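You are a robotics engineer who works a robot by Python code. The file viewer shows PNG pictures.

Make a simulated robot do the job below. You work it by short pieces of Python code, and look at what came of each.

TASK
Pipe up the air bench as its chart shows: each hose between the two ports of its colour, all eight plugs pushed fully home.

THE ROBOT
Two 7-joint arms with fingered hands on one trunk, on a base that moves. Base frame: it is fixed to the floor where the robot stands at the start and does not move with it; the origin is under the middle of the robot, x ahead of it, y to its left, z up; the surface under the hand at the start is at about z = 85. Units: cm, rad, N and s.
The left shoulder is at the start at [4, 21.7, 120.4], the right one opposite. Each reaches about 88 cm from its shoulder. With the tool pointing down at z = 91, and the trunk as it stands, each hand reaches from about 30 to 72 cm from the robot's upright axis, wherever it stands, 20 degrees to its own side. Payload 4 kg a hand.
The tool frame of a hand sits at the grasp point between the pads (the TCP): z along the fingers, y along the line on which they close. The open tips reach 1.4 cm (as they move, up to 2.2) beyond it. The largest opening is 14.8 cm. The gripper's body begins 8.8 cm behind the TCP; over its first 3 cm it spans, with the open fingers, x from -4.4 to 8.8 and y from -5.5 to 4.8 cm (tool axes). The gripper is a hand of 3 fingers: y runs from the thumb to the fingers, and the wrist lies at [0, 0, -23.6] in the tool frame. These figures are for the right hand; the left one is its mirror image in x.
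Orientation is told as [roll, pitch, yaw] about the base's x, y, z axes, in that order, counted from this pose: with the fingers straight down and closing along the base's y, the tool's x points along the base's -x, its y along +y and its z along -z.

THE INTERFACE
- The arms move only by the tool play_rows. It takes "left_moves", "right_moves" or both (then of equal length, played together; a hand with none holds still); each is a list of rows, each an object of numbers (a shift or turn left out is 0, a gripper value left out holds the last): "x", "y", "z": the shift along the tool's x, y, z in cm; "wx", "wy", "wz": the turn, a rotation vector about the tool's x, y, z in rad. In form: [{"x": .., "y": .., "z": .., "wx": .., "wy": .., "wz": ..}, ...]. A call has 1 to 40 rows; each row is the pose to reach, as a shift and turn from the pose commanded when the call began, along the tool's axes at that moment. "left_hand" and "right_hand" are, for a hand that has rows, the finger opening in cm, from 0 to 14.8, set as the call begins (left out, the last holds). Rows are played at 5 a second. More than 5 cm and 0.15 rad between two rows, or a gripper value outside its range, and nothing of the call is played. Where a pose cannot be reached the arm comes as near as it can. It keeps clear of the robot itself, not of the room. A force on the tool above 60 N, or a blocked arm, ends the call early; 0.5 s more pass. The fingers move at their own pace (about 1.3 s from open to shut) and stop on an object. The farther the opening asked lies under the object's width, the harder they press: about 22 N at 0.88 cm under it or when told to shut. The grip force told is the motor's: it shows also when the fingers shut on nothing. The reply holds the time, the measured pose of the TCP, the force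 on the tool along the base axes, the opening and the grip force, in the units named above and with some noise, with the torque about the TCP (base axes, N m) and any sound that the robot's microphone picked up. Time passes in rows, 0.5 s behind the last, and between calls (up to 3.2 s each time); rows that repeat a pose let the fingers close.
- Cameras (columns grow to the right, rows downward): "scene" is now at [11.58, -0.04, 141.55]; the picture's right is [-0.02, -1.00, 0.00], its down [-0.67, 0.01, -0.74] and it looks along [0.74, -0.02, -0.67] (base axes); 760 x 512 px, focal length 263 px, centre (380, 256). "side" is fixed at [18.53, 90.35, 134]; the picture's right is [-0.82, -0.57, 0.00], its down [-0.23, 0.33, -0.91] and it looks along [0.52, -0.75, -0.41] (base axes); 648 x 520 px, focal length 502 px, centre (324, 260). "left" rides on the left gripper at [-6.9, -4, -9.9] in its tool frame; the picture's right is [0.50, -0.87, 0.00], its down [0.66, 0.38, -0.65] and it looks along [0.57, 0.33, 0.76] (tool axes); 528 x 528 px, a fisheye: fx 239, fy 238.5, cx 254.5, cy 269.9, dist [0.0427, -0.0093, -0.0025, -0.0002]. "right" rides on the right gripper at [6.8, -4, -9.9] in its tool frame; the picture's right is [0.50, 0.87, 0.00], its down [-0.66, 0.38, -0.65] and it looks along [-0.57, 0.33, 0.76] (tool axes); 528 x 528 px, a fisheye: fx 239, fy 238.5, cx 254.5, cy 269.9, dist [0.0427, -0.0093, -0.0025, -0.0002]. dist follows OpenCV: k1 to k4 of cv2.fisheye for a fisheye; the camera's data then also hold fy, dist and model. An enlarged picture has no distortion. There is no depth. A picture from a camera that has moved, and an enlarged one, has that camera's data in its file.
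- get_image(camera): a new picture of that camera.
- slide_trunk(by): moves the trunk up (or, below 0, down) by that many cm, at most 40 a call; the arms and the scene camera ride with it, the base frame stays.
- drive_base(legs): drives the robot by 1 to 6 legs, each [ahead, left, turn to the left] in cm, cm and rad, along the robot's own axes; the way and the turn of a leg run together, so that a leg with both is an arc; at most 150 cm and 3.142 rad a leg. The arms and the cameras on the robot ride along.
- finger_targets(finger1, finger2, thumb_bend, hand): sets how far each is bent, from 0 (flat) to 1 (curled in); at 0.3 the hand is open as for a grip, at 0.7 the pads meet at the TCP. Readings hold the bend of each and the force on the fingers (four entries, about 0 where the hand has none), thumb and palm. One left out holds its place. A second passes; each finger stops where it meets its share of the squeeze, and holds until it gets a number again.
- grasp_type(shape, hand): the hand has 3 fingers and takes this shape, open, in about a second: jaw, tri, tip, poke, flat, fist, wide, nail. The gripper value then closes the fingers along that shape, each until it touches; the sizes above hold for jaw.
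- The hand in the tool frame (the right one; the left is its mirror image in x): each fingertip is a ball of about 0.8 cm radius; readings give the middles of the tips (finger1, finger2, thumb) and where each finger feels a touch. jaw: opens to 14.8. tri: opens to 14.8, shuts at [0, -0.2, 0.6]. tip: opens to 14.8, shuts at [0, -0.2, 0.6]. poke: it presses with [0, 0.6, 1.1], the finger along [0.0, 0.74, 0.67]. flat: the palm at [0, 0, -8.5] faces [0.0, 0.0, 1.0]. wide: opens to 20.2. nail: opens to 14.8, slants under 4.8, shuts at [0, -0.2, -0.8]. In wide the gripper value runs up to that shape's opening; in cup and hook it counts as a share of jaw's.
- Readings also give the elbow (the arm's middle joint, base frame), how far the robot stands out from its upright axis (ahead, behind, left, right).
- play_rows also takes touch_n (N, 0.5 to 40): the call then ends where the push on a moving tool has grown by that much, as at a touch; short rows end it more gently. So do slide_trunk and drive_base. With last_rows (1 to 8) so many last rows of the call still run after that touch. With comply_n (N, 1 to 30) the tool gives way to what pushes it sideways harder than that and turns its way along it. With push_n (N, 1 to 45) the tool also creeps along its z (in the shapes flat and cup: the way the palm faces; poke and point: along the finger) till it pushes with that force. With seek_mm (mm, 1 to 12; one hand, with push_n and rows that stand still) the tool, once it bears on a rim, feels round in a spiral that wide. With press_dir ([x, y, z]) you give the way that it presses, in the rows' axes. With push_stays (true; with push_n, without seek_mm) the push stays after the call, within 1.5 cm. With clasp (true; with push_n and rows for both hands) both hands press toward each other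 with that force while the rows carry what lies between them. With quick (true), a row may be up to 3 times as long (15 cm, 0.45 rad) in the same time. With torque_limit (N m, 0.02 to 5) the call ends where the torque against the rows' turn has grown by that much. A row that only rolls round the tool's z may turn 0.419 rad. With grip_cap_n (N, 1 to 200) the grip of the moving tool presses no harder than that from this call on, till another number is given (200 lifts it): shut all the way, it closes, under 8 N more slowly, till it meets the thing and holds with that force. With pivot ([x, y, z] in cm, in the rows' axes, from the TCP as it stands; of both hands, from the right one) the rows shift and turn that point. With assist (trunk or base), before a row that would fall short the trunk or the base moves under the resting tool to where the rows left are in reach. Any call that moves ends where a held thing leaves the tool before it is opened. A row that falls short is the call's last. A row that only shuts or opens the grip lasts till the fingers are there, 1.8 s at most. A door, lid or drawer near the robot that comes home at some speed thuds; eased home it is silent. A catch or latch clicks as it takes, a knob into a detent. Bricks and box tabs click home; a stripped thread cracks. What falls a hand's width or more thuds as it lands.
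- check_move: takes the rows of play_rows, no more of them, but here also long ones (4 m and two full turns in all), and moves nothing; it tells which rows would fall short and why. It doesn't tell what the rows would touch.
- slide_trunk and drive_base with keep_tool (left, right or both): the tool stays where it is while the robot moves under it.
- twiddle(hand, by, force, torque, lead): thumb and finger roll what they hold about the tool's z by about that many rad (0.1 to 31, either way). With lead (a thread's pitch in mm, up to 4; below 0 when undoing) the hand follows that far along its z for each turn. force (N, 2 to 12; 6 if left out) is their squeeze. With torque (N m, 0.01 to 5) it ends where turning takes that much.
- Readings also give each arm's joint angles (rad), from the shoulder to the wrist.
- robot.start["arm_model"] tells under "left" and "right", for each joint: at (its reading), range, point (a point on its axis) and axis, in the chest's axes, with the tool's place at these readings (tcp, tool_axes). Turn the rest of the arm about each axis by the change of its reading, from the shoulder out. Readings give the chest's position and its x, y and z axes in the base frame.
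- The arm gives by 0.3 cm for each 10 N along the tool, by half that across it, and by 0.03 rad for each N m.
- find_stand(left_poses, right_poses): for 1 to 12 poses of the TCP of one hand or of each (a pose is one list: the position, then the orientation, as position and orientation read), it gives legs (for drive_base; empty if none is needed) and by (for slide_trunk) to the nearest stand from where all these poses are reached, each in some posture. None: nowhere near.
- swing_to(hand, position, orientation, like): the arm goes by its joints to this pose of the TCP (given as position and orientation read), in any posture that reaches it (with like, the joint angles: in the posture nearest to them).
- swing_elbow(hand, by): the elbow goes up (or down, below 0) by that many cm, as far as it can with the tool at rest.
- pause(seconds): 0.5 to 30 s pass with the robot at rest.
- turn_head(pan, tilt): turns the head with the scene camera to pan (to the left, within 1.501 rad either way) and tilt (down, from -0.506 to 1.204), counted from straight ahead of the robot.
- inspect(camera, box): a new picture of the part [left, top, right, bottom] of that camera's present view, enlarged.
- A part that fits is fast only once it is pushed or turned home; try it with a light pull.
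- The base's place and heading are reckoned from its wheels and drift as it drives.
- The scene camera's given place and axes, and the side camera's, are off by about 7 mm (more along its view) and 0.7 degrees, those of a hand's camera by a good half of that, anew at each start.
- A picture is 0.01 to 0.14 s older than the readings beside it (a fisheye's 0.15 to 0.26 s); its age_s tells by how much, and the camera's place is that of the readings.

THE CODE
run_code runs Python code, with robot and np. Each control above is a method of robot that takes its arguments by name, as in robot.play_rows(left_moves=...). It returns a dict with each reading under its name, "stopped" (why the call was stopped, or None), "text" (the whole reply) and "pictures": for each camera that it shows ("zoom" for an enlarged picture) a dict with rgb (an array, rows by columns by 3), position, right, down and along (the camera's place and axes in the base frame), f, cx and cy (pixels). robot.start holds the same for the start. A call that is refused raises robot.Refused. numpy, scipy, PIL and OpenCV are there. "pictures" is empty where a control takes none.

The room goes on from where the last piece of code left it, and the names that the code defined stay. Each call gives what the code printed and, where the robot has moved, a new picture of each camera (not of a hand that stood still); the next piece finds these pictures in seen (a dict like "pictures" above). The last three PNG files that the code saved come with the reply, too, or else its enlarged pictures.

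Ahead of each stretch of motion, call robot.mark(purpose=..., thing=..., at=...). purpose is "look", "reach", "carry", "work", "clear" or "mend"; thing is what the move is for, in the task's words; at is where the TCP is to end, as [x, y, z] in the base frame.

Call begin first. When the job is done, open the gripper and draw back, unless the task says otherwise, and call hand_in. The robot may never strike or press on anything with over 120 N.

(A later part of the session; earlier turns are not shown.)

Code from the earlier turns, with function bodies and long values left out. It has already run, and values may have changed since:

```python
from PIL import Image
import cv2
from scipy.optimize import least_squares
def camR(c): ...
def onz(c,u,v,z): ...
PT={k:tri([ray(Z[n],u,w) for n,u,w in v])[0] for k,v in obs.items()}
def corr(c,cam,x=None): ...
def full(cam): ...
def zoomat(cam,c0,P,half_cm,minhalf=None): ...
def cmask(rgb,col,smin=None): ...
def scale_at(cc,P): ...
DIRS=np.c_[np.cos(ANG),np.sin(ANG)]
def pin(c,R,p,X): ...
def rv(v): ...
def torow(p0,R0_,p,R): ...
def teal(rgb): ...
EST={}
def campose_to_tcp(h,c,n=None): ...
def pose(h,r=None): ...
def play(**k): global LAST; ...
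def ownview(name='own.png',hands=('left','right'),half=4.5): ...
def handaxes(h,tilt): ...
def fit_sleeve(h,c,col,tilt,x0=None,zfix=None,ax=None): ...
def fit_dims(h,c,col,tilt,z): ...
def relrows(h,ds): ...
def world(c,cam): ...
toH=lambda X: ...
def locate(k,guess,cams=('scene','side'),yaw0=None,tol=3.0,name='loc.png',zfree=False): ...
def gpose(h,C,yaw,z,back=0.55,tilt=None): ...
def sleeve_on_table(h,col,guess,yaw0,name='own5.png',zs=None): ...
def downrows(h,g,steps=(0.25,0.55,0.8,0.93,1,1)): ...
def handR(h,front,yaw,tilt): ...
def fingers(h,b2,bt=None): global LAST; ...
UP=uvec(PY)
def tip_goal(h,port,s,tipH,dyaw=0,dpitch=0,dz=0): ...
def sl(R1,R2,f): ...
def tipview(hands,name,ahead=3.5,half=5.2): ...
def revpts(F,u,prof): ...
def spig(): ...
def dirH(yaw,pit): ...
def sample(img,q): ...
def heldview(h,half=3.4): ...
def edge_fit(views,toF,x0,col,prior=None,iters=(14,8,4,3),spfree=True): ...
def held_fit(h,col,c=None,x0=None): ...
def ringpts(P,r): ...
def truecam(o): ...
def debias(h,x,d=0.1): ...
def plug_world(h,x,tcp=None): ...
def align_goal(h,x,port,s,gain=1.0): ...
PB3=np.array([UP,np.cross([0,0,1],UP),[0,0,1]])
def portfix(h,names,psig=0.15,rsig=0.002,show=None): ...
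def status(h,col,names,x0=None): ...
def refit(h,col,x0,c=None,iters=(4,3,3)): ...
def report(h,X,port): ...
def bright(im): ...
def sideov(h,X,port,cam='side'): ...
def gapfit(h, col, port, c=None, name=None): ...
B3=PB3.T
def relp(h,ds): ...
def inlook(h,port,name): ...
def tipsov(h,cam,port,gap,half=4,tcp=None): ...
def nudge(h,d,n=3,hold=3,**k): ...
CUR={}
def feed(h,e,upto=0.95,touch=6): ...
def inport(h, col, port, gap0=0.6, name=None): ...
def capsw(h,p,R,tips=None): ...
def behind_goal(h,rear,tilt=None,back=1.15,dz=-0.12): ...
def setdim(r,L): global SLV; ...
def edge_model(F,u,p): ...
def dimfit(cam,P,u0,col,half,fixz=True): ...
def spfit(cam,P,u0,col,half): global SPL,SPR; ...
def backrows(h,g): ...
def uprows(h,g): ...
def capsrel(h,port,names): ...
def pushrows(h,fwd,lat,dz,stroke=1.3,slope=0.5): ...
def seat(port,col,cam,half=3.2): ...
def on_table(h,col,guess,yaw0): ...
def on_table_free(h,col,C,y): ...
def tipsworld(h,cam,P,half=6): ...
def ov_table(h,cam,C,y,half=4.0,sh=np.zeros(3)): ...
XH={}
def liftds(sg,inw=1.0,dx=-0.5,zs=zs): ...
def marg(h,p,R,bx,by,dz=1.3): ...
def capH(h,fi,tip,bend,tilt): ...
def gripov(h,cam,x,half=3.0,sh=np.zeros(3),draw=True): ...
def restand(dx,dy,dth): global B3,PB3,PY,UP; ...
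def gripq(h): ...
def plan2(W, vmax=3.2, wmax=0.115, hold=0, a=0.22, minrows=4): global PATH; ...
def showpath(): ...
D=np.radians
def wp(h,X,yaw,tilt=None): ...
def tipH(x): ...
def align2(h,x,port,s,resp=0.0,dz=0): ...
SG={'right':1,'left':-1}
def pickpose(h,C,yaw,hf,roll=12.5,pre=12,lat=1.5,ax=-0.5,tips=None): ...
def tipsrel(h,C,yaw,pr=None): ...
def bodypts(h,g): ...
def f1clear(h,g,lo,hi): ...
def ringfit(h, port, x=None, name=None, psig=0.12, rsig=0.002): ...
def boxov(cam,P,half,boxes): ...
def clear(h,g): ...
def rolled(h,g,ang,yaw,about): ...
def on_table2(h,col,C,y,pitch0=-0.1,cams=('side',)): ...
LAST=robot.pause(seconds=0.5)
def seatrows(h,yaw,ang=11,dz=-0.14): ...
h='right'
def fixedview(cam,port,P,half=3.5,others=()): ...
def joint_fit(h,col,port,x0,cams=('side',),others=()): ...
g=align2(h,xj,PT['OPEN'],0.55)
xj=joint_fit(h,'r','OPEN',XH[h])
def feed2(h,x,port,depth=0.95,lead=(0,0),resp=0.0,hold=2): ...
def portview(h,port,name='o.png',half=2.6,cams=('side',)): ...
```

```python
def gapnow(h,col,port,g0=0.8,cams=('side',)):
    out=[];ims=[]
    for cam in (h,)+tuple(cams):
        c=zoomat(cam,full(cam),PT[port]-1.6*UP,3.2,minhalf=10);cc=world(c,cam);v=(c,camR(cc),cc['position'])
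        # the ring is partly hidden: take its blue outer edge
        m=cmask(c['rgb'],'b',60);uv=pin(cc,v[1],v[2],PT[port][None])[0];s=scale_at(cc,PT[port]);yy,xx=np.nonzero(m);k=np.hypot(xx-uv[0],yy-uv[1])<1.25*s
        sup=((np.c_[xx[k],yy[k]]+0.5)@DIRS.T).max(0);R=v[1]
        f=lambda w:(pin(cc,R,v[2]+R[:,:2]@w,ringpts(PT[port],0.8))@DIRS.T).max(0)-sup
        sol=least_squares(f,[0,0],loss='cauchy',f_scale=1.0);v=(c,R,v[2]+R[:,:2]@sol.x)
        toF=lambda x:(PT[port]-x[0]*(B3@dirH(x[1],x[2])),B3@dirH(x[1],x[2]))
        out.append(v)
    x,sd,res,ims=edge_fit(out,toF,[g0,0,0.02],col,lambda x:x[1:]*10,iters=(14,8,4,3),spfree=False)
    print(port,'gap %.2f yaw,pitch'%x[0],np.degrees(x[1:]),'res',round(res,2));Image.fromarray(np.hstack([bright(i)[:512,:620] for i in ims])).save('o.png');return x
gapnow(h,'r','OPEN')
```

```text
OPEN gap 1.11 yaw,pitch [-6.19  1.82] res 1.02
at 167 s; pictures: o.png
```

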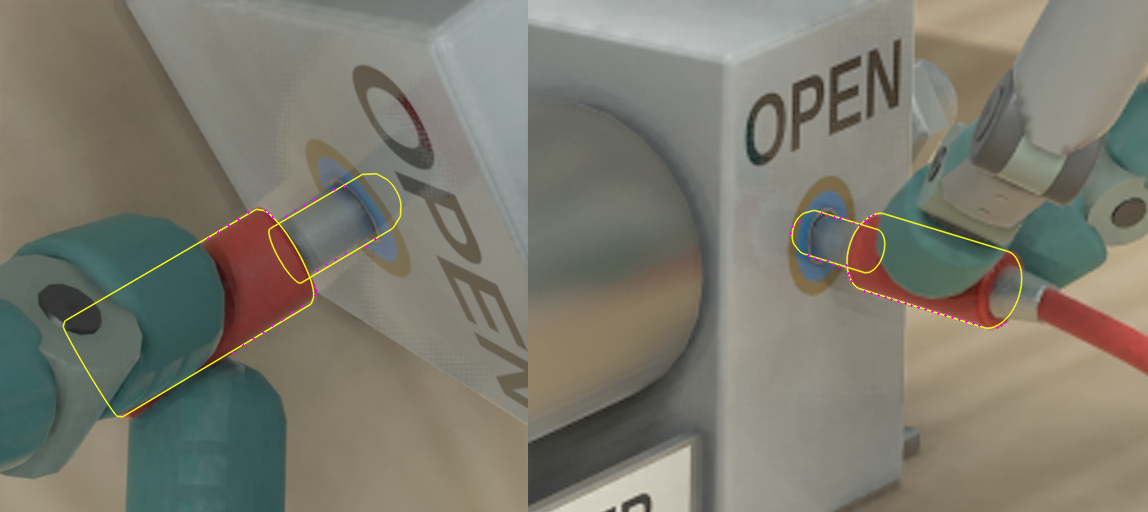

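```python
def straighten(h,port,dyaw,dpitch,adv,n=3,hold=2):
    EST[h]=campose_to_tcp(h,full(h));p,R=pose(h);c=PT[port]+UP*0.2;rows=[]
    for f,s in[(0.5,0),(1,0.03)]+[(1,adv*(i+1)/n) for i in range(n)]:
        dR=rv([0,0,-dyaw*f])@rv(B3[:,1]*dpitch*f);rows.append(torow(p,R,c+dR@(p-c)+UP*s,dR@R))
    return rows+[rows[-1]]*hold
r=play(right_moves=straighten(h,'OPEN',D(-6),D(1.8),0.55,n=4),touch_n=5.5);gripq(h)
```

```text
t 168.8 stopped: stopped in row 7 (right hand): the force on the tool changed by as much as was asked; the commanded pose now lies on the row's line, as far along as the tool got
left tcp [83.2  25.87 87.58] pinch [83.01 25.61 86.53] F [-1.5, 1.0, 2.5]  T [0.01, -0.03, 0.01] q [ 1.57  0.17 -2.14  1.34 -2.58  1.61 -0.35] elb [58.91, 35.4, 120.22]
    bend [0.01, 0.69, 0.71] ff [0.0, 0.0, 0.0, 0.0, 0.1, 0.0] tips [[-9.8, 5.64, -1.38], [0.84, 0.46, 0.7], [-0.03, -0.48, 0.77]] grip 0.0
right tcp [ 84.78 -25.97  91.82] pinch [ 84.2  -26.    90.88] F [0.1, 1.1, 0.0]  T [0.02, -0.01, -0.04] q [ 1.68  0.82 -2.07  1.32 -1.78  0.89 -1.9 ] elb [49.53, -36.46, 123.43]
    bend [0.0, 0.63, 0.7] ff [0.0, 8.3, 0.0, 0.1, 9.2, 0.0] tips [[9.69, 5.58, -1.38], [-1.4, 1.27, 0.96], [0.0, -0.19, 0.32]] grip 8.7
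  > right_touch: [-, [-1.09, 0.8, 0.94], [-0.45, -0.37, 1.17]]
  > right joints allow a turn about the tool's z of: [5.061, -1.047]
  > stopped in row 7 (right hand): the force on the tool changed by as much as was asked; the commanded pose now lies on the row's line, as far along as the tool got
right tips apart 2.12 tipsH [[0.49, -1.8, -0.15], [0.51, 0.14, 0.72]] chord 1.35 touchH [[0.51, -1.24, -0.09], [0.62, 0.1, -0.25]] rel [[0.02, 0.56, 0.06], [0.11, -0.04, -0.97]]
at 169 s; pictures: scene, right, side
```

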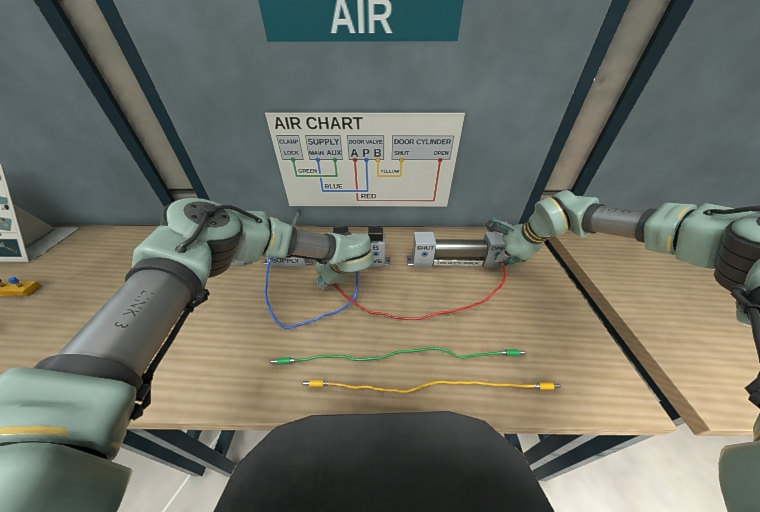

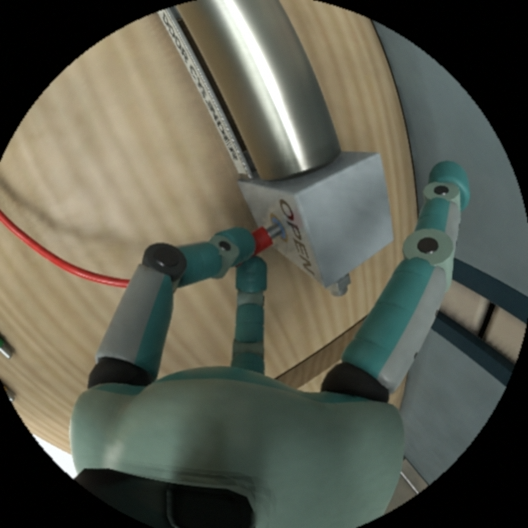

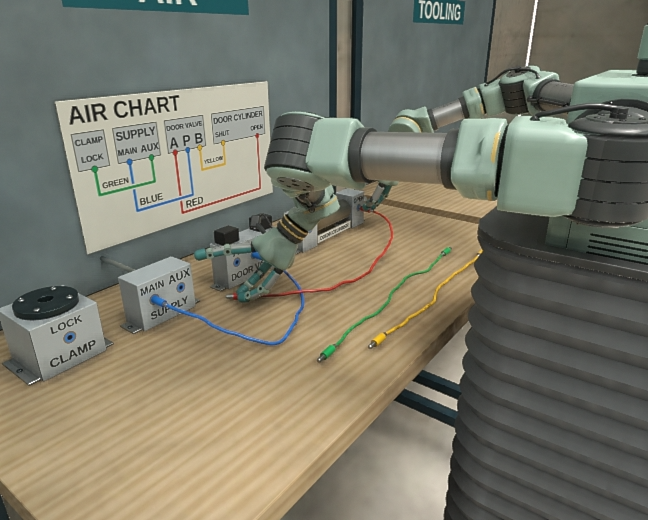

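```python
xg=gapnow(h,'r','OPEN',g0=0.7)
```

```text
OPEN gap 0.88 yaw,pitch [3.61 3.39] res 0.47
at 169 s; pictures: o.png
```

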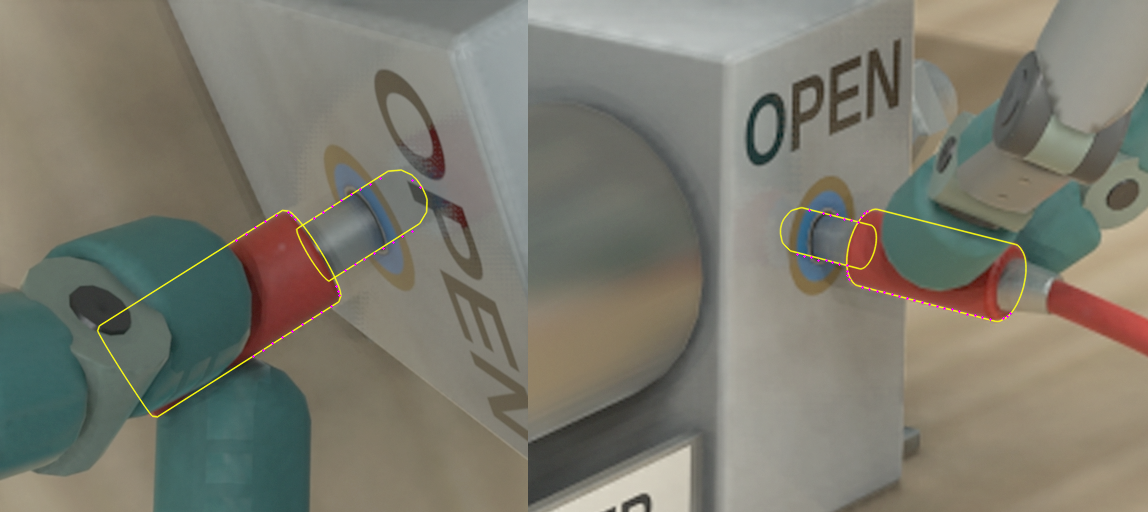

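```python
r=play(right_moves=straighten(h,'OPEN',D(2.5),D(2.5),0.42,n=3,hold=2),touch_n=7.5);gripq(h)
xg=gapnow(h,'r','OPEN',g0=0.65)
```

```text
t 170.8 stopped: None
left tcp [82.94 25.82 87.59] pinch [82.75 25.56 86.54] F [-0.1, 0.8, 0.7] [-0.24, 0.37, -0.02] T [0.01, -0.01, 0.01] q [ 1.57  0.17 -2.14  1.34 -2.58  1.61 -0.35] elb [58.91, 35.4, 120.22]
    bend [0.01, 0.7, 0.7] ff [0.0, 0.1, 0.1, 0.0, 0.1, 0.0] tips [[-9.8, 5.64, -1.38], [0.67, 0.43, 0.62], [0.05, -0.71, 1.04]] grip 0.1
right tcp [ 85.11 -25.8   91.91] pinch [ 84.49 -25.81  91.  ] F [-2.6, 1.1, 0.0] [-3.36, 0.85, -0.38] T [0.0, 0.02, -0.01] q [ 1.68  0.79 -2.06  1.25 -1.73  0.95 -1.93] elb [50.52, -35.2, 123.64]
    bend [0.0, 0.63, 0.7] ff [0.0, 7.4, 0.0, 0.0, 8.6, 0.1] tips [[9.69, 5.58, -1.38], [-1.4, 1.27, 0.96], [0.0, -0.19, 0.32]] grip 7.9
  > right_touch: [-, [-1.17, 0.72, 1.06], [-0.3, -0.35, 1.26]]
  > right joints allow a turn about the tool's z of: [5.061, -1.047]
right tips apart 2.12 tipsH [[0.49, -1.8, -0.15], [0.51, 0.14, 0.72]] chord 1.39 touchH [[0.49, -1.2, -0.25], [0.78, 0.16, -0.24]] rel [[-0.0, 0.6, -0.1], [0.28, 0.02, -0.96]]
OPEN gap 0.72 yaw,pitch [5.7  3.42] res 0.87
at 171 s; pictures: scene, right, side, o.png
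```

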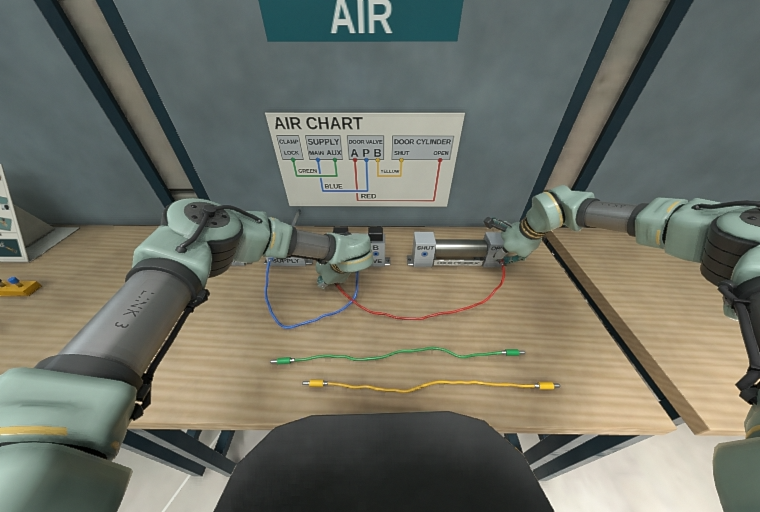

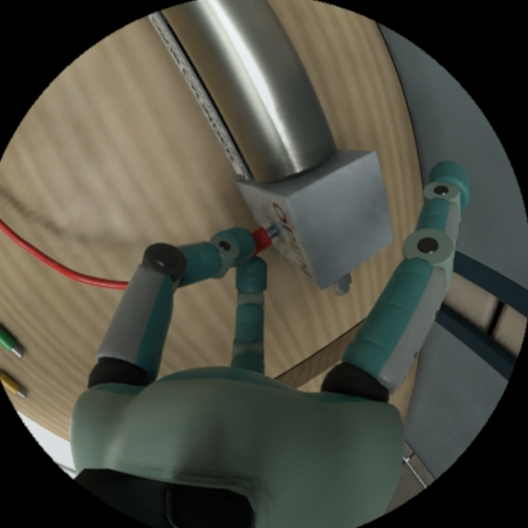

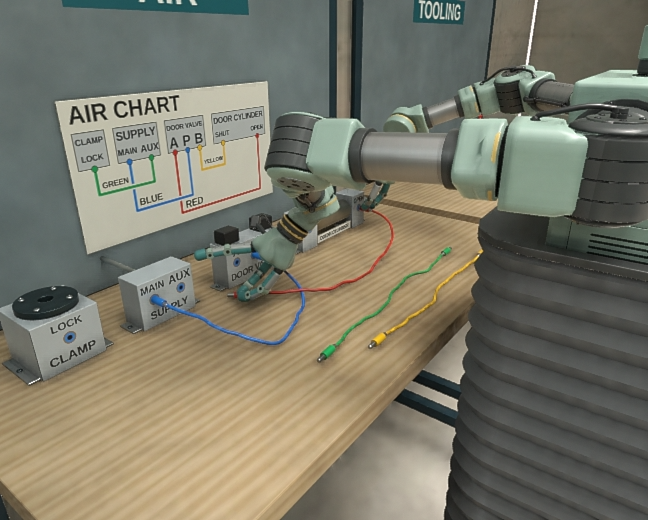

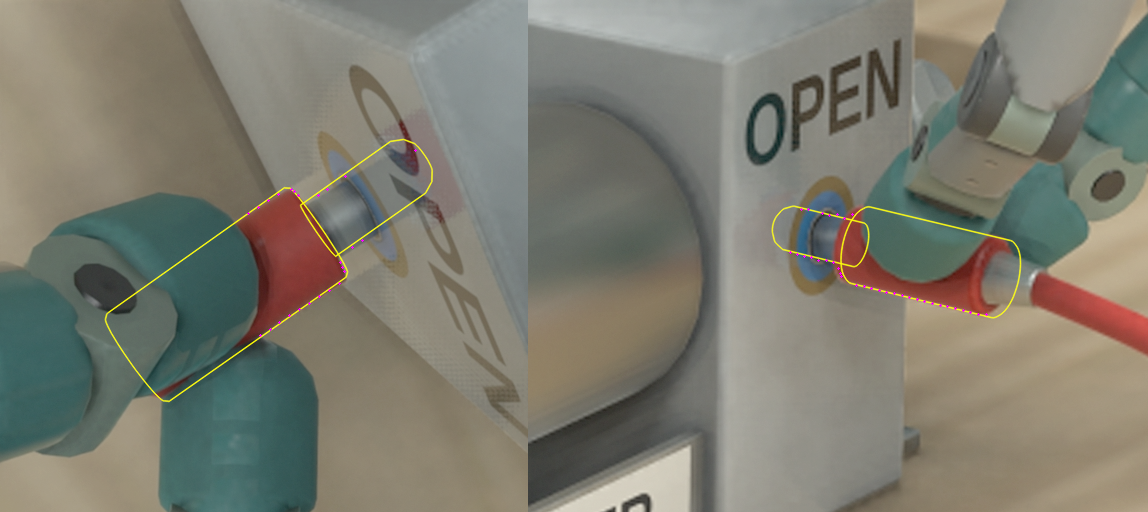

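```python
fingers('right',0.615,0.635)
```

```text
t 172.6 stopped: None
left tcp [82.96 25.81 87.58] pinch [82.77 25.55 86.53] F [0.3, 0.5, -0.2] [-0.09, 0.04, 0.26] T [-0.02, 0.02, 0.02] q [ 1.57  0.17 -2.14  1.34 -2.58  1.61 -0.35] elb [58.91, 35.4, 120.22]
    bend [0.01, 0.7, 0.7] ff [0.0, 0.1, 0.1, 0.1, 0.1, 0.0] tips [[-9.8, 5.64, -1.38], [0.67, 0.43, 0.62], [-0.01, -0.82, 1.02]] grip 0.0
right tcp [ 85.28 -25.93  92.  ] pinch [ 84.66 -25.94  91.09] F [0.5, -0.1, -0.6] [-0.53, 0.32, 0.1] T [-0.01, -0.02, -0.02] q [ 1.68  0.79 -2.06  1.25 -1.74  0.95 -1.93] elb [50.52, -35.2, 123.64]
    bend [0.0, 0.61, 0.63] ff [0.1, 0.0, 0.1, 0.0, 0.0, 0.0] tips [[9.69, 5.58, -1.38], [-2.14, 1.24, 0.54], [0.01, -2.04, 0.64]] grip 0.1
at 173 s; pictures: scene, right, side
```

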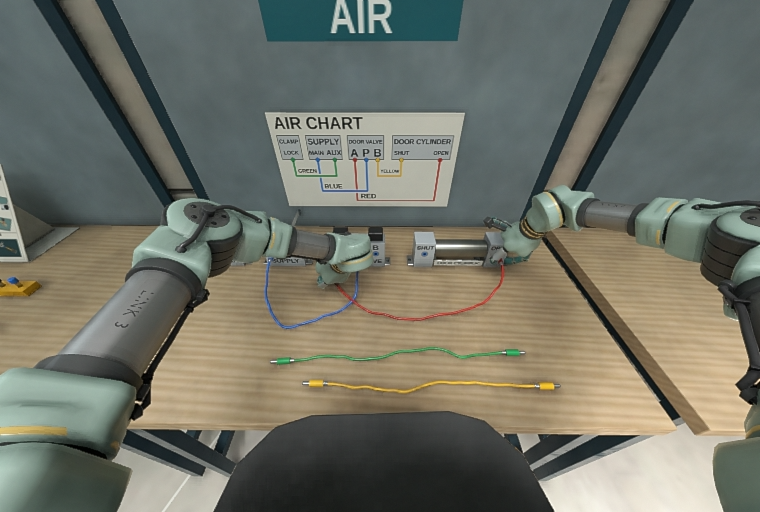

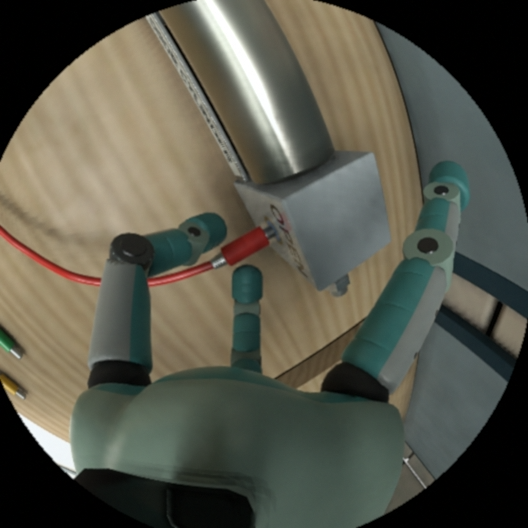

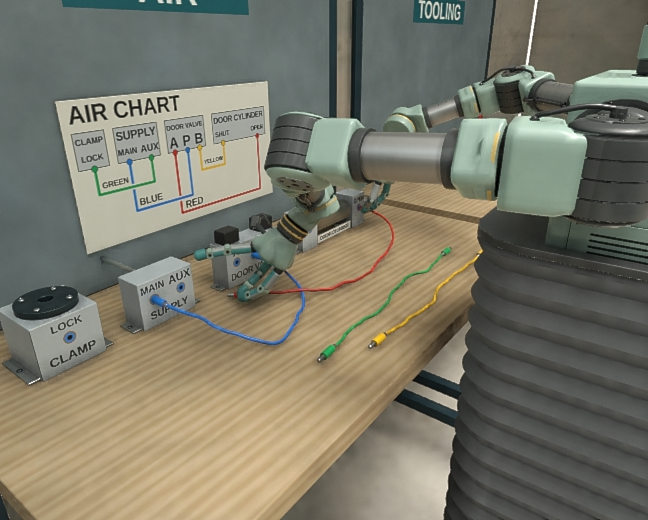

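```python
rear,im=inport('right','r','OPEN',0.7)
Image.fromarray(np.hstack([im[:512],bright(zoomat('side',full('side'),PT['OPEN']-2*UP,3.5,minhalf=10)['rgb'])[:512],ov_table('left','side',*CUR['rL'])])).save('o.png')
g=behind_goal('right',rear,tilt=25,back=1.25,dz=1.05);print(PB3@(g[0]-pose('right')[0]),[PB3@(c-rear) for c in capsw('right',*g)],clear('right',g))
```

```text
right front [-0.78 -0.05 -0.01] dir [0.4  4.83] rear-port [-3.62 -0.07 -0.25] pinch-port [-3.09  0.35  0.63] res 0.27
Traceback (most recent call last):
  File "code169", line 2, in <module>
    Image.fromarray(np.hstack([im[:512],bright(zoomat('side',full('side'),PT['OPEN']-2*UP,3.5,minhalf=10)['rgb'])[:512],ov_table('left','side',*CUR['rL'])])).save('o.png')
                                                                                                                        ~~~~~~~~^^^^^^^^^^^^^^^^^^^^^^^^^^
  File "code104", line 7, in ov_table
    a=zoomat(cam,full(cam),C,half,minhalf=12);cc=world(a,cam);im=bright(cc['rgb']).copy();p,R=EST[h]
                                                                                              ~~~^^^
KeyError: 'left'
at 173 s; pictures: 953_zoom.png, 955_zoom.png, 957_zoom.png
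```

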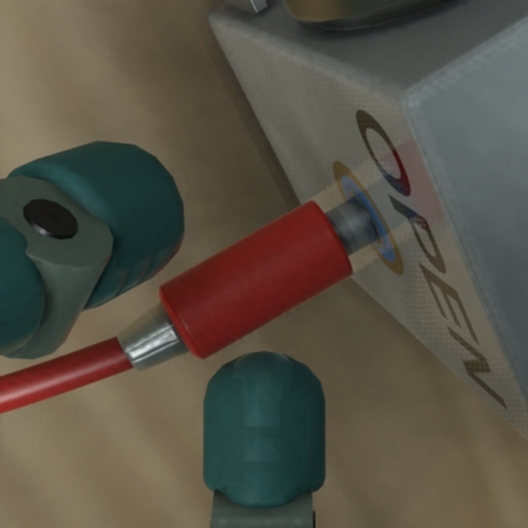

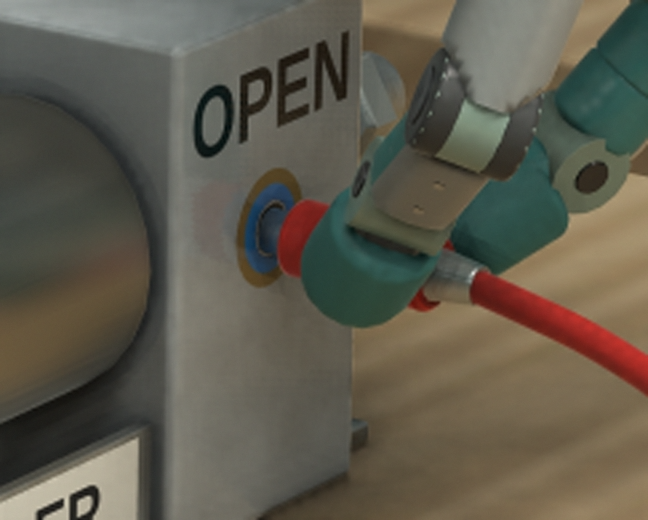

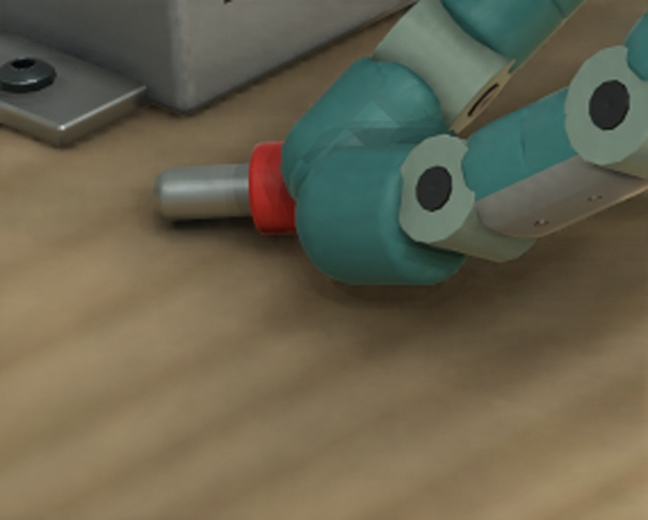

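```python
g=behind_goal('right',rear,tilt=25,back=1.25,dz=1.15);print(PB3@(g[0]-pose('right')[0]),[PB3@(c-rear) for c in capsw('right',*g)],clear('right',g))
robot.mark(purpose='work',thing='red plug into DOOR CYLINDER OPEN',at=[float(v) for v in g[0]])
r=play(right_moves=uprows('right',g),left_moves=relrows('left',[[0,0,z] for z in(0.4,1.1,1.7,1.9)]))
fingers('right',0.705,0.72);fingers('left',0.635)
```

```text
[-2.56 -0.31 -0.03] [array([-1.05, -0.96,  1.08]), array([-1.45,  0.62,  1.22])] {'f1': (2.5, 'open'), 'cam': (9.2, 'open'), 'palm': (8.0, 'open'), 'thumb': (5.6, 'open'), 'f2': (5.7, 'open')}
t 173.8 stopped: None
left tcp [83.24 25.93 89.6 ] pinch [83.05 25.67 88.55] F [0.0, 0.2, 0.0]  T [-0.01, 0.04, -0.02] q [ 1.61  0.18 -2.13  1.37 -2.56  1.63 -0.36] elb [58.84, 35.99, 121.71]
    bend [0.01, 0.7, 0.7] ff [0.1, 0.1, 0.1, 0.1, 0.0, 0.0] tips [[-9.8, 5.64, -1.38], [0.67, 0.43, 0.62], [-0.01, -0.82, 1.02]] grip 0.1
right tcp [ 82.55 -26.02  92.14] pinch [ 81.97 -25.97  91.21] F [-0.4, 0.2, 0.4]  T [0.05, -0.01, 0.0] q [ 1.74  0.85 -2.12  1.46 -1.96  0.93 -1.57] elb [48.52, -37.65, 124.32]
    bend [0.0, 0.61, 0.63] ff [0.0, 0.0, 0.1, 0.1, 0.1, 0.0] tips [[9.69, 5.58, -1.38], [-2.14, 1.24, 0.54], [0.01, -2.04, 0.64]] grip 0.1
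  > left joints allow a turn about the tool's z of: [2.793, -3.491]
  > right joints allow a turn about the tool's z of: [5.236, -1.396]
t 174.7 stopped: None
left tcp [83.26 25.92 89.59] pinch [83.07 25.66 88.54] F [-0.2, -0.2, -0.5] [-0.43, 0.11, 0.07] T [0.0, 0.02, 0.0] q [ 1.61  0.18 -2.13  1.37 -2.56  1.63 -0.36] elb [58.84, 35.99, 121.71]
    bend [0.01, 0.7, 0.7] ff [0.1, 0.1, 0.0, 0.0, 0.1, 0.0] tips [[-9.8, 5.64, -1.38], [0.67, 0.43, 0.62], [-0.01, -0.82, 1.02]] grip 0.0
right tcp [ 82.56 -26.06  92.13] pinch [ 81.98 -26.01  91.2 ] F [0.4, 0.6, -0.1] [0.09, 0.18, 0.15] T [0.0, -0.03, 0.0] q [ 1.74  0.85 -2.12  1.46 -1.96  0.93 -1.57] elb [48.52, -37.65, 124.32]
    bend [0.0, 0.68, 0.72] ff [0.0, 0.0, 0.1, 0.0, 0.0, 0.0] tips [[9.69, 5.58, -1.38], [-0.86, 0.54, 0.51], [0.02, -0.43, 0.38]] grip 0.0
t 175.8 stopped: None
left tcp [83.25 25.92 89.59] pinch [83.06 25.66 88.54] F [-0.2, 0.2, 0.6] [0.08, -0.07, 0.05] T [0.0, -0.03, 0.04] q [ 1.61  0.18 -2.13  1.37 -2.56  1.63 -0.36] elb [58.84, 35.99, 121.71]
    bend [0.01, 0.63, 0.63] ff [0.1, 0.0, 0.1, 0.0, 0.0, 0.0] tips [[-9.8, 5.64, -1.38], [1.8, 0.97, 0.63], [0.0, -2.1, 0.57]] grip 0.0
right tcp [ 82.56 -26.04  92.13] pinch [ 81.98 -25.99  91.2 ] F [-0.1, -0.4, 0.4] [0.07, 0.02, 0.03] T [-0.05, 0.01, 0.02] q [ 1.74  0.85 -2.12  1.46 -1.96  0.93 -1.57] elb [48.52, -37.65, 124.32]
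    bend [0.0, 0.68, 0.72] ff [0.0, 0.0, 0.0, 0.0, 0.0, 0.1] tips [[9.69, 5.58, -1.38], [-0.86, 0.54, 0.51], [0.02, -0.43, 0.38]] grip 0.2
at 176 s; pictures: scene, right, left, side
```

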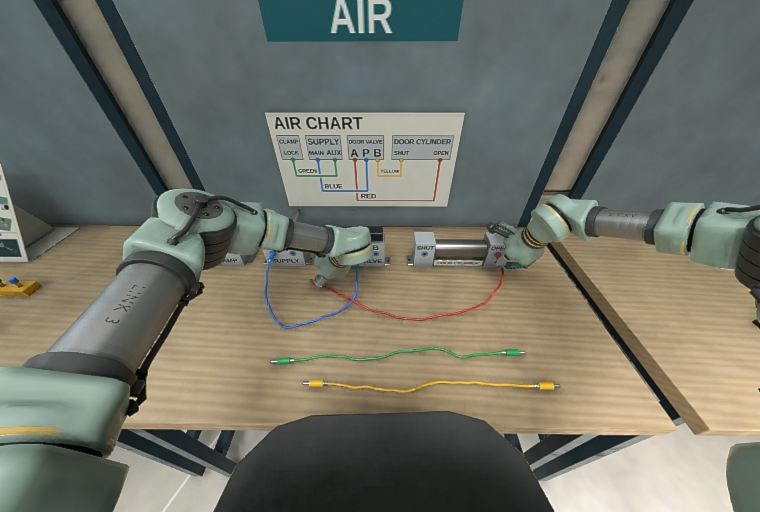

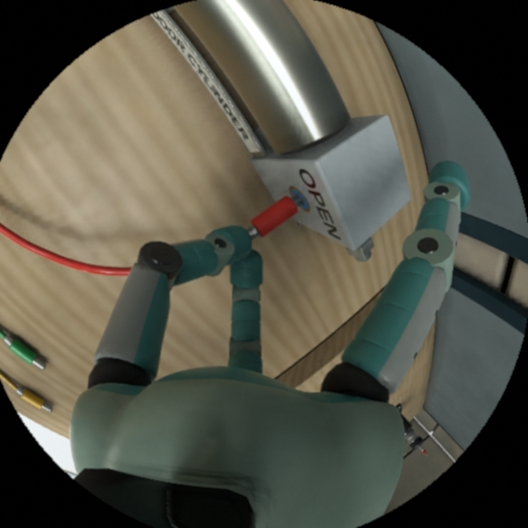

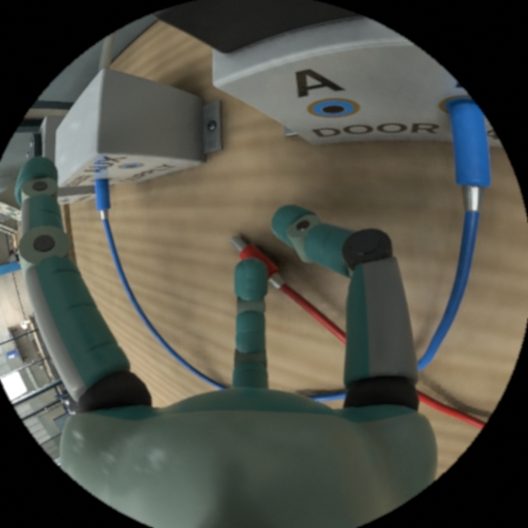

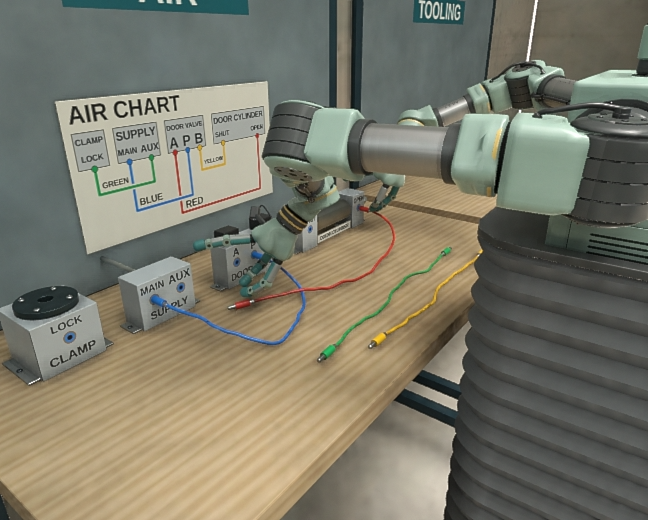

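```python
print(LAST['right_fingertips'])
rear,im=inport('right','r','OPEN',0.75);p,R=EST['right']
print('caps - rear',[PB3@(c-rear) for c in capsw('right',p,R)],[PB3@(c-rear) for c in capsw('right',p,R,LAST['right_fingertips'][1:])])
Image.fromarray(np.hstack([im[:512],tipsov('right','right','OPEN',0.75)[:512],tipsov('right','side','OPEN',0.75)[:512]])).save('o.png')
```

```text
[[9.69, 5.58, -1.38], [-0.86, 0.54, 0.51], [0.02, -0.43, 0.38]]
right front [-0.85 -0.05 -0.02] dir [2.65 9.88] rear-port [-3.65 -0.18 -0.5 ] pinch-port [-5.77  0.05  0.58] res 0.33
caps - rear [array([-1.18, -0.9 ,  1.34]), array([-1.57,  0.68,  1.47])] [array([-1.79, -0.84,  1.18]), array([-1.59,  0.76,  1.46])]
f2 cap centre [-5.45 -1.02  0.68]
th cap centre [-5.24  0.58  0.95]
at 176 s; pictures: o.png
```

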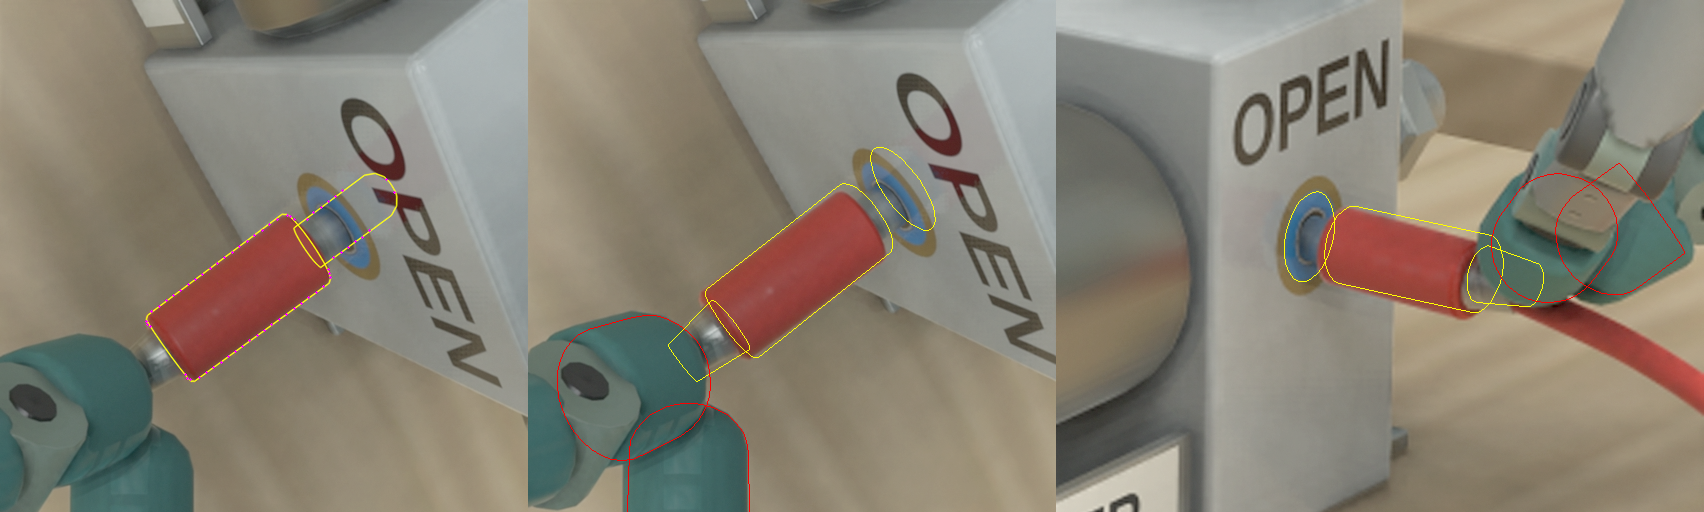

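```python
def portfix2(h,port):
    c0=full(h);c=zoomat(h,c0,PT[port],2.2,minhalf=14);cc=world(c,h);R=camR(cc);p=cc['position']
    m=cmask(c['rgb'],'b',60);uv=pin(cc,R,p,PT[port][None])[0];s=scale_at(cc,PT[port]);yy,xx=np.nonzero(cv2.morphologyEx(m,cv2.MORPH_OPEN,np.ones((3,3),np.uint8)));k=np.hypot(xx-uv[0],yy-uv[1])<1.35*s
    sup=((np.c_[xx[k],yy[k]]+0.5)@DIRS.T).max(0)
    f=lambda w:(pin(cc,R,p+w,ringpts(PT[port],0.8))@DIRS.T).max(0)-sup
    sol=least_squares(lambda w:np.r_[f(w),w/0.15],[0,0,0],loss='soft_l1');sol=least_squares(lambda w:np.r_[f(w),w/0.15],sol.x,loss='cauchy',f_scale=1.5)
    tp,tR=campose_to_tcp(h,c0);EST[h]=(tp+sol.x,tR);print(h,port,'pose fix',PB3@sol.x,'res px',np.sort(np.abs(f(sol.x)))[[7,11,15]].round(1))
def pushabs(h,port,gap,zc=0.1,end=-1.96,zend=0.84):
    p,R=pose(h);m=PB3@(capsw(h,p,R).mean(0)-PT[port]);s=-SG[h]
    A=np.array([-2.86-gap-0.55,s*0.29,zc]);B=np.array([end,s*0.41,zend]);d=A-m;print('caps now',m,'to contact',d)
    ds=[d*f for f in np.array([[0.15,0.5,0.35],[0.4,1,0.75],[0.7,1,1],[1,1,1]])];n=int(np.ceil((B[0]-A[0])/0.24))
    for i in range(1,n+1):
        f=i/n;ds.append(A+(B-A)*[f,f,max(0,f-0.06)/0.94]-m)
    return relp(h,ds+[ds[-1]]*2)
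portfix2('right','OPEN');rows=pushabs('right','OPEN',0.7)
r=play(right_moves=rows,touch_n=26)
```

```text
right OPEN pose fix [0.15 0.22 0.23] res px [0.2 0.3 0.9]
caps now [-4.87 -0.07  1.13] to contact [ 0.76 -0.22 -1.03]
t 178.9 stopped: None
left tcp [82.99 25.78 89.73] pinch [82.8  25.52 88.68] F [-0.3, 0.7, 0.0] [-0.24, 0.13, -0.25] T [-0.01, -0.02, 0.01] q [ 1.61  0.17 -2.13  1.35 -2.56  1.63 -0.37] elb [58.79, 36.02, 121.37]
    bend [0.01, 0.63, 0.63] ff [0.1, 0.0, 0.1, 0.0, 0.0, 0.1] tips [[-9.8, 5.64, -1.38], [1.8, 0.97, 0.63], [0.0, -2.1, 0.57]] grip 0.1
right tcp [ 84.51 -26.32  91.74] pinch [ 83.91 -26.27  90.82] F [-24.0, 2.5, 5.9] [-22.51, 2.82, 5.35] T [0.06, 0.24, 0.07] q [ 1.69  0.79 -2.09  1.31 -1.85  0.94 -1.71] elb [50.25, -35.36, 123.48]
    bend [0.0, 0.69, 0.7] ff [0.0, 6.7, 0.0, 0.0, 16.7, 0.0] tips [[9.69, 5.58, -1.38], [-0.9, 0.3, 0.74], [-0.04, -0.61, 0.43]] grip 11.7
  > right_touch: [-, [-0.44, 0.26, 1.01], [0.01, -0.38, 0.91]]
  > right joints allow a turn about the tool's z of: [4.887, -1.222]
  > heard: snap
at 179 s; pictures: scene, right, side, 971_zoom.png
```

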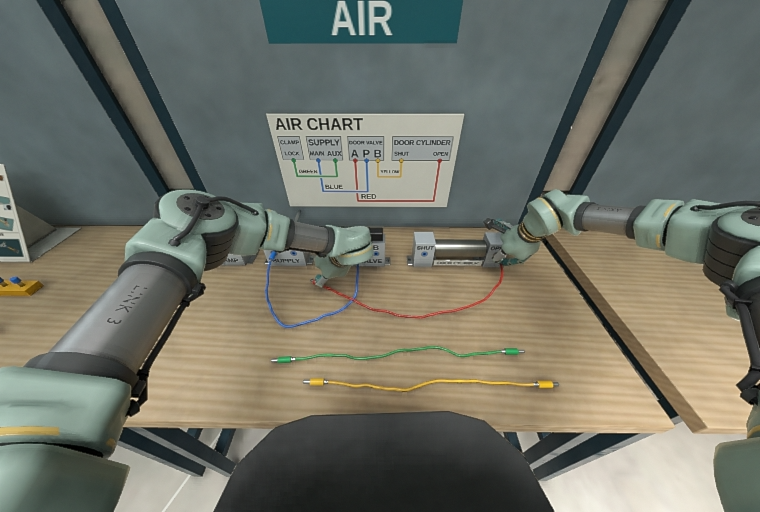

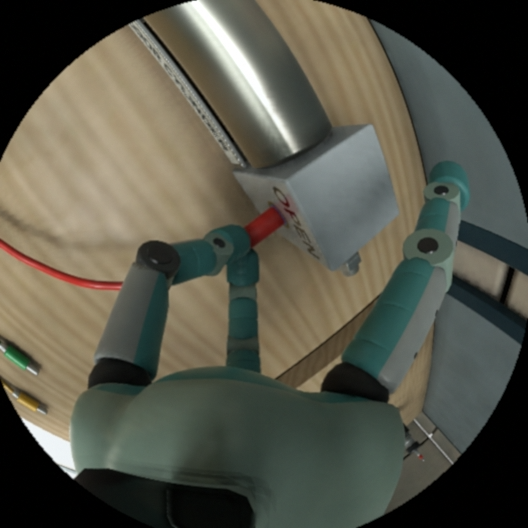

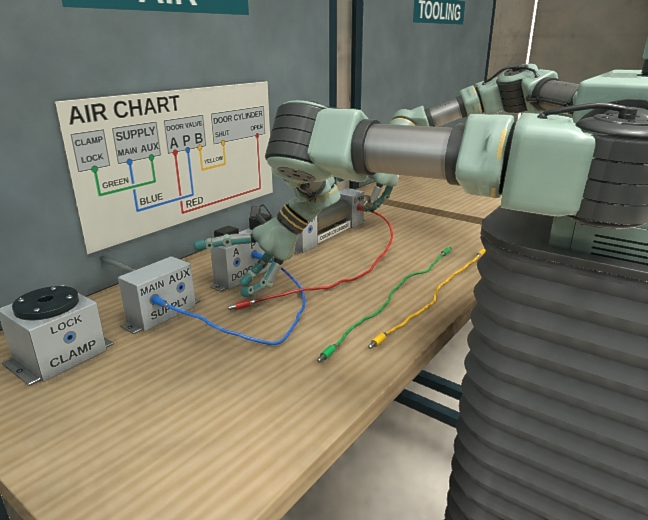

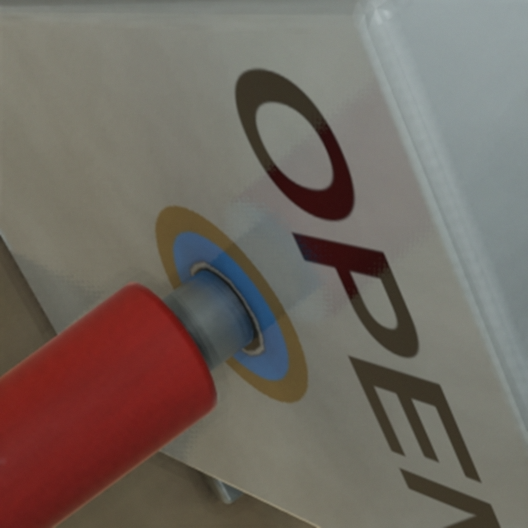

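```python
robot.mark(purpose='clear',thing='red plug in OPEN',at=[float(v) for v in pose('right')[0]-UP*2.5+[0,0,3.5]])
fingers('right',0.635)
```

```text
t 180.3 stopped: None
left tcp [83.29 25.84 89.51] pinch [83.1  25.58 88.46] F [-0.4, 0.4, 0.3] [0.09, -0.07, 0.32] T [-0.04, -0.03, -0.01] q [ 1.61  0.18 -2.13  1.37 -2.56  1.63 -0.36] elb [59.14, 35.91, 121.67]
    bend [0.01, 0.63, 0.63] ff [0.0, 0.1, 0.0, 0.1, 0.0, 0.1] tips [[-9.8, 5.64, -1.38], [1.8, 0.97, 0.63], [0.0, -2.1, 0.57]] grip 0.2
right tcp [ 85.6  -26.5   91.84] pinch [ 85.02 -26.45  90.91] F [0.4, 1.5, 0.0] [-5.66, 0.68, 1.94] T [-0.01, 0.01, -0.01] q [ 1.69  0.79 -2.09  1.3  -1.86  0.93 -1.7 ] elb [50.25, -35.36, 123.48]
    bend [0.0, 0.63, 0.62] ff [0.0, 0.0, 0.1, 0.1, 0.1, 0.0] tips [[9.69, 5.58, -1.38], [-1.84, 1.01, 0.6], [0.02, -2.2, 0.64]] grip 0.1
at 180 s; pictures: scene, right, side
```

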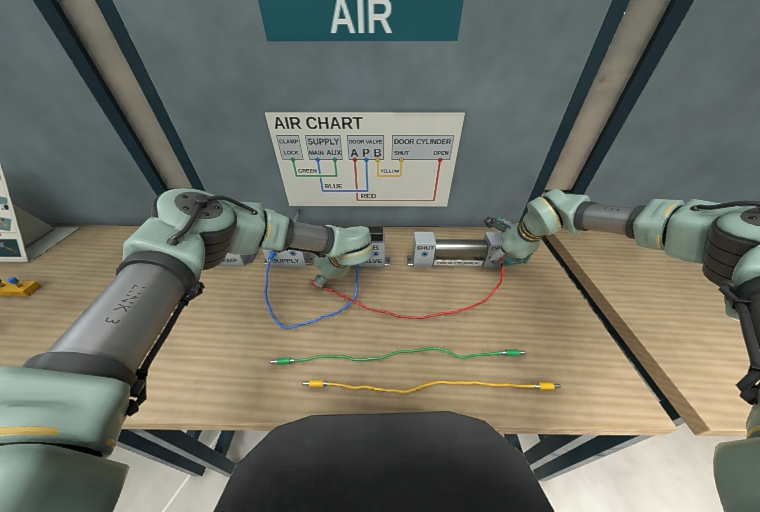

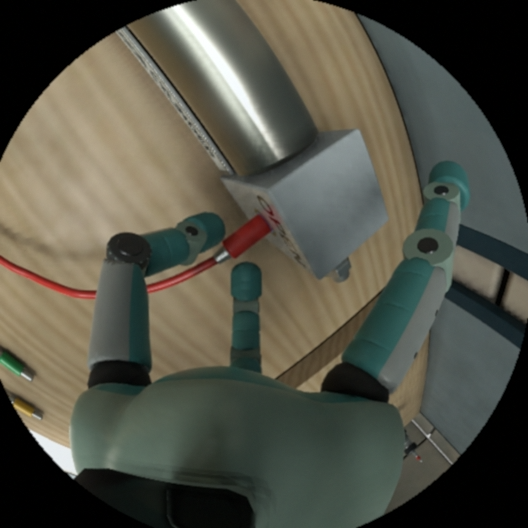

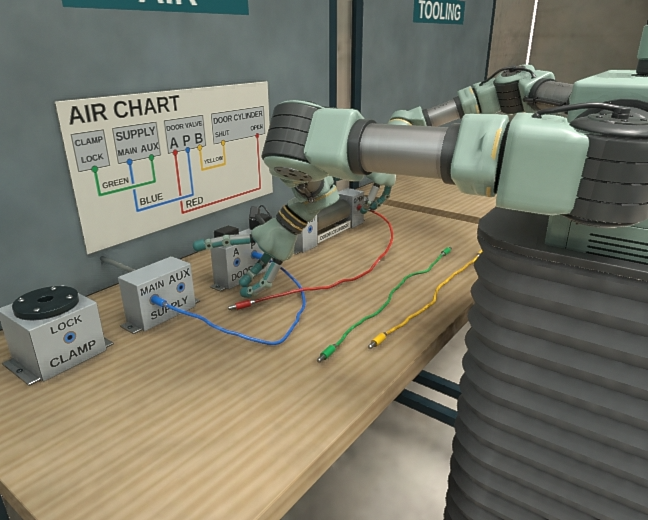

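```python
c0=full('left');g=onz(corr(c0,'left'),260,260,85.8);print(g)
CUR['rL']=locate('rL',g,cams=('side','scene'),yaw0=0.9,zfree=True)
o=on_table2('left','r',CUR['rL'][0],CUR['rL'][1],-0.08,cams=('side',))
CUR['yR']=locate('yR',CUR['yR'][0],cams=('scene',),yaw0=CUR['yR'][1]);CUR['yL']=locate('yL',CUR['yL'][0],cams=('scene','side'),yaw0=CUR['yL'][1])
Image.fromarray(np.hstack([v[3] for v in o]+[bright(zoomat('right',full('right'),PT['OPEN']-1.2*UP,2.6)['rgb'])[:512]])).save('o.png')
```

```text
[81.86 27.29 85.8 ]
rL [81.   27.87  0.71  0.25 -0.18] 40.75521670320588 res 0.09242915061919207 ['side', 'scene']
left centre [81.39 27.38 85.84] yaw,pitch [52.03 -5.44] sd [0.34 0.57] 0.21
left centre [81.07 27.78 85.92] yaw,pitch [47.72 -8.9 ] sd [0.87 0.48] 0.17
yR [ 51.32 -25.07  -1.6   -0.    -0.  ] -91.72236206038106 res 0.03273878864411472 ['scene']
yL [52.96 23.33  1.53 -0.    0.  ] 87.91994739465113 res 0.028194873323355005 ['scene', 'side']
at 180 s; pictures: loc.png, o.png
```

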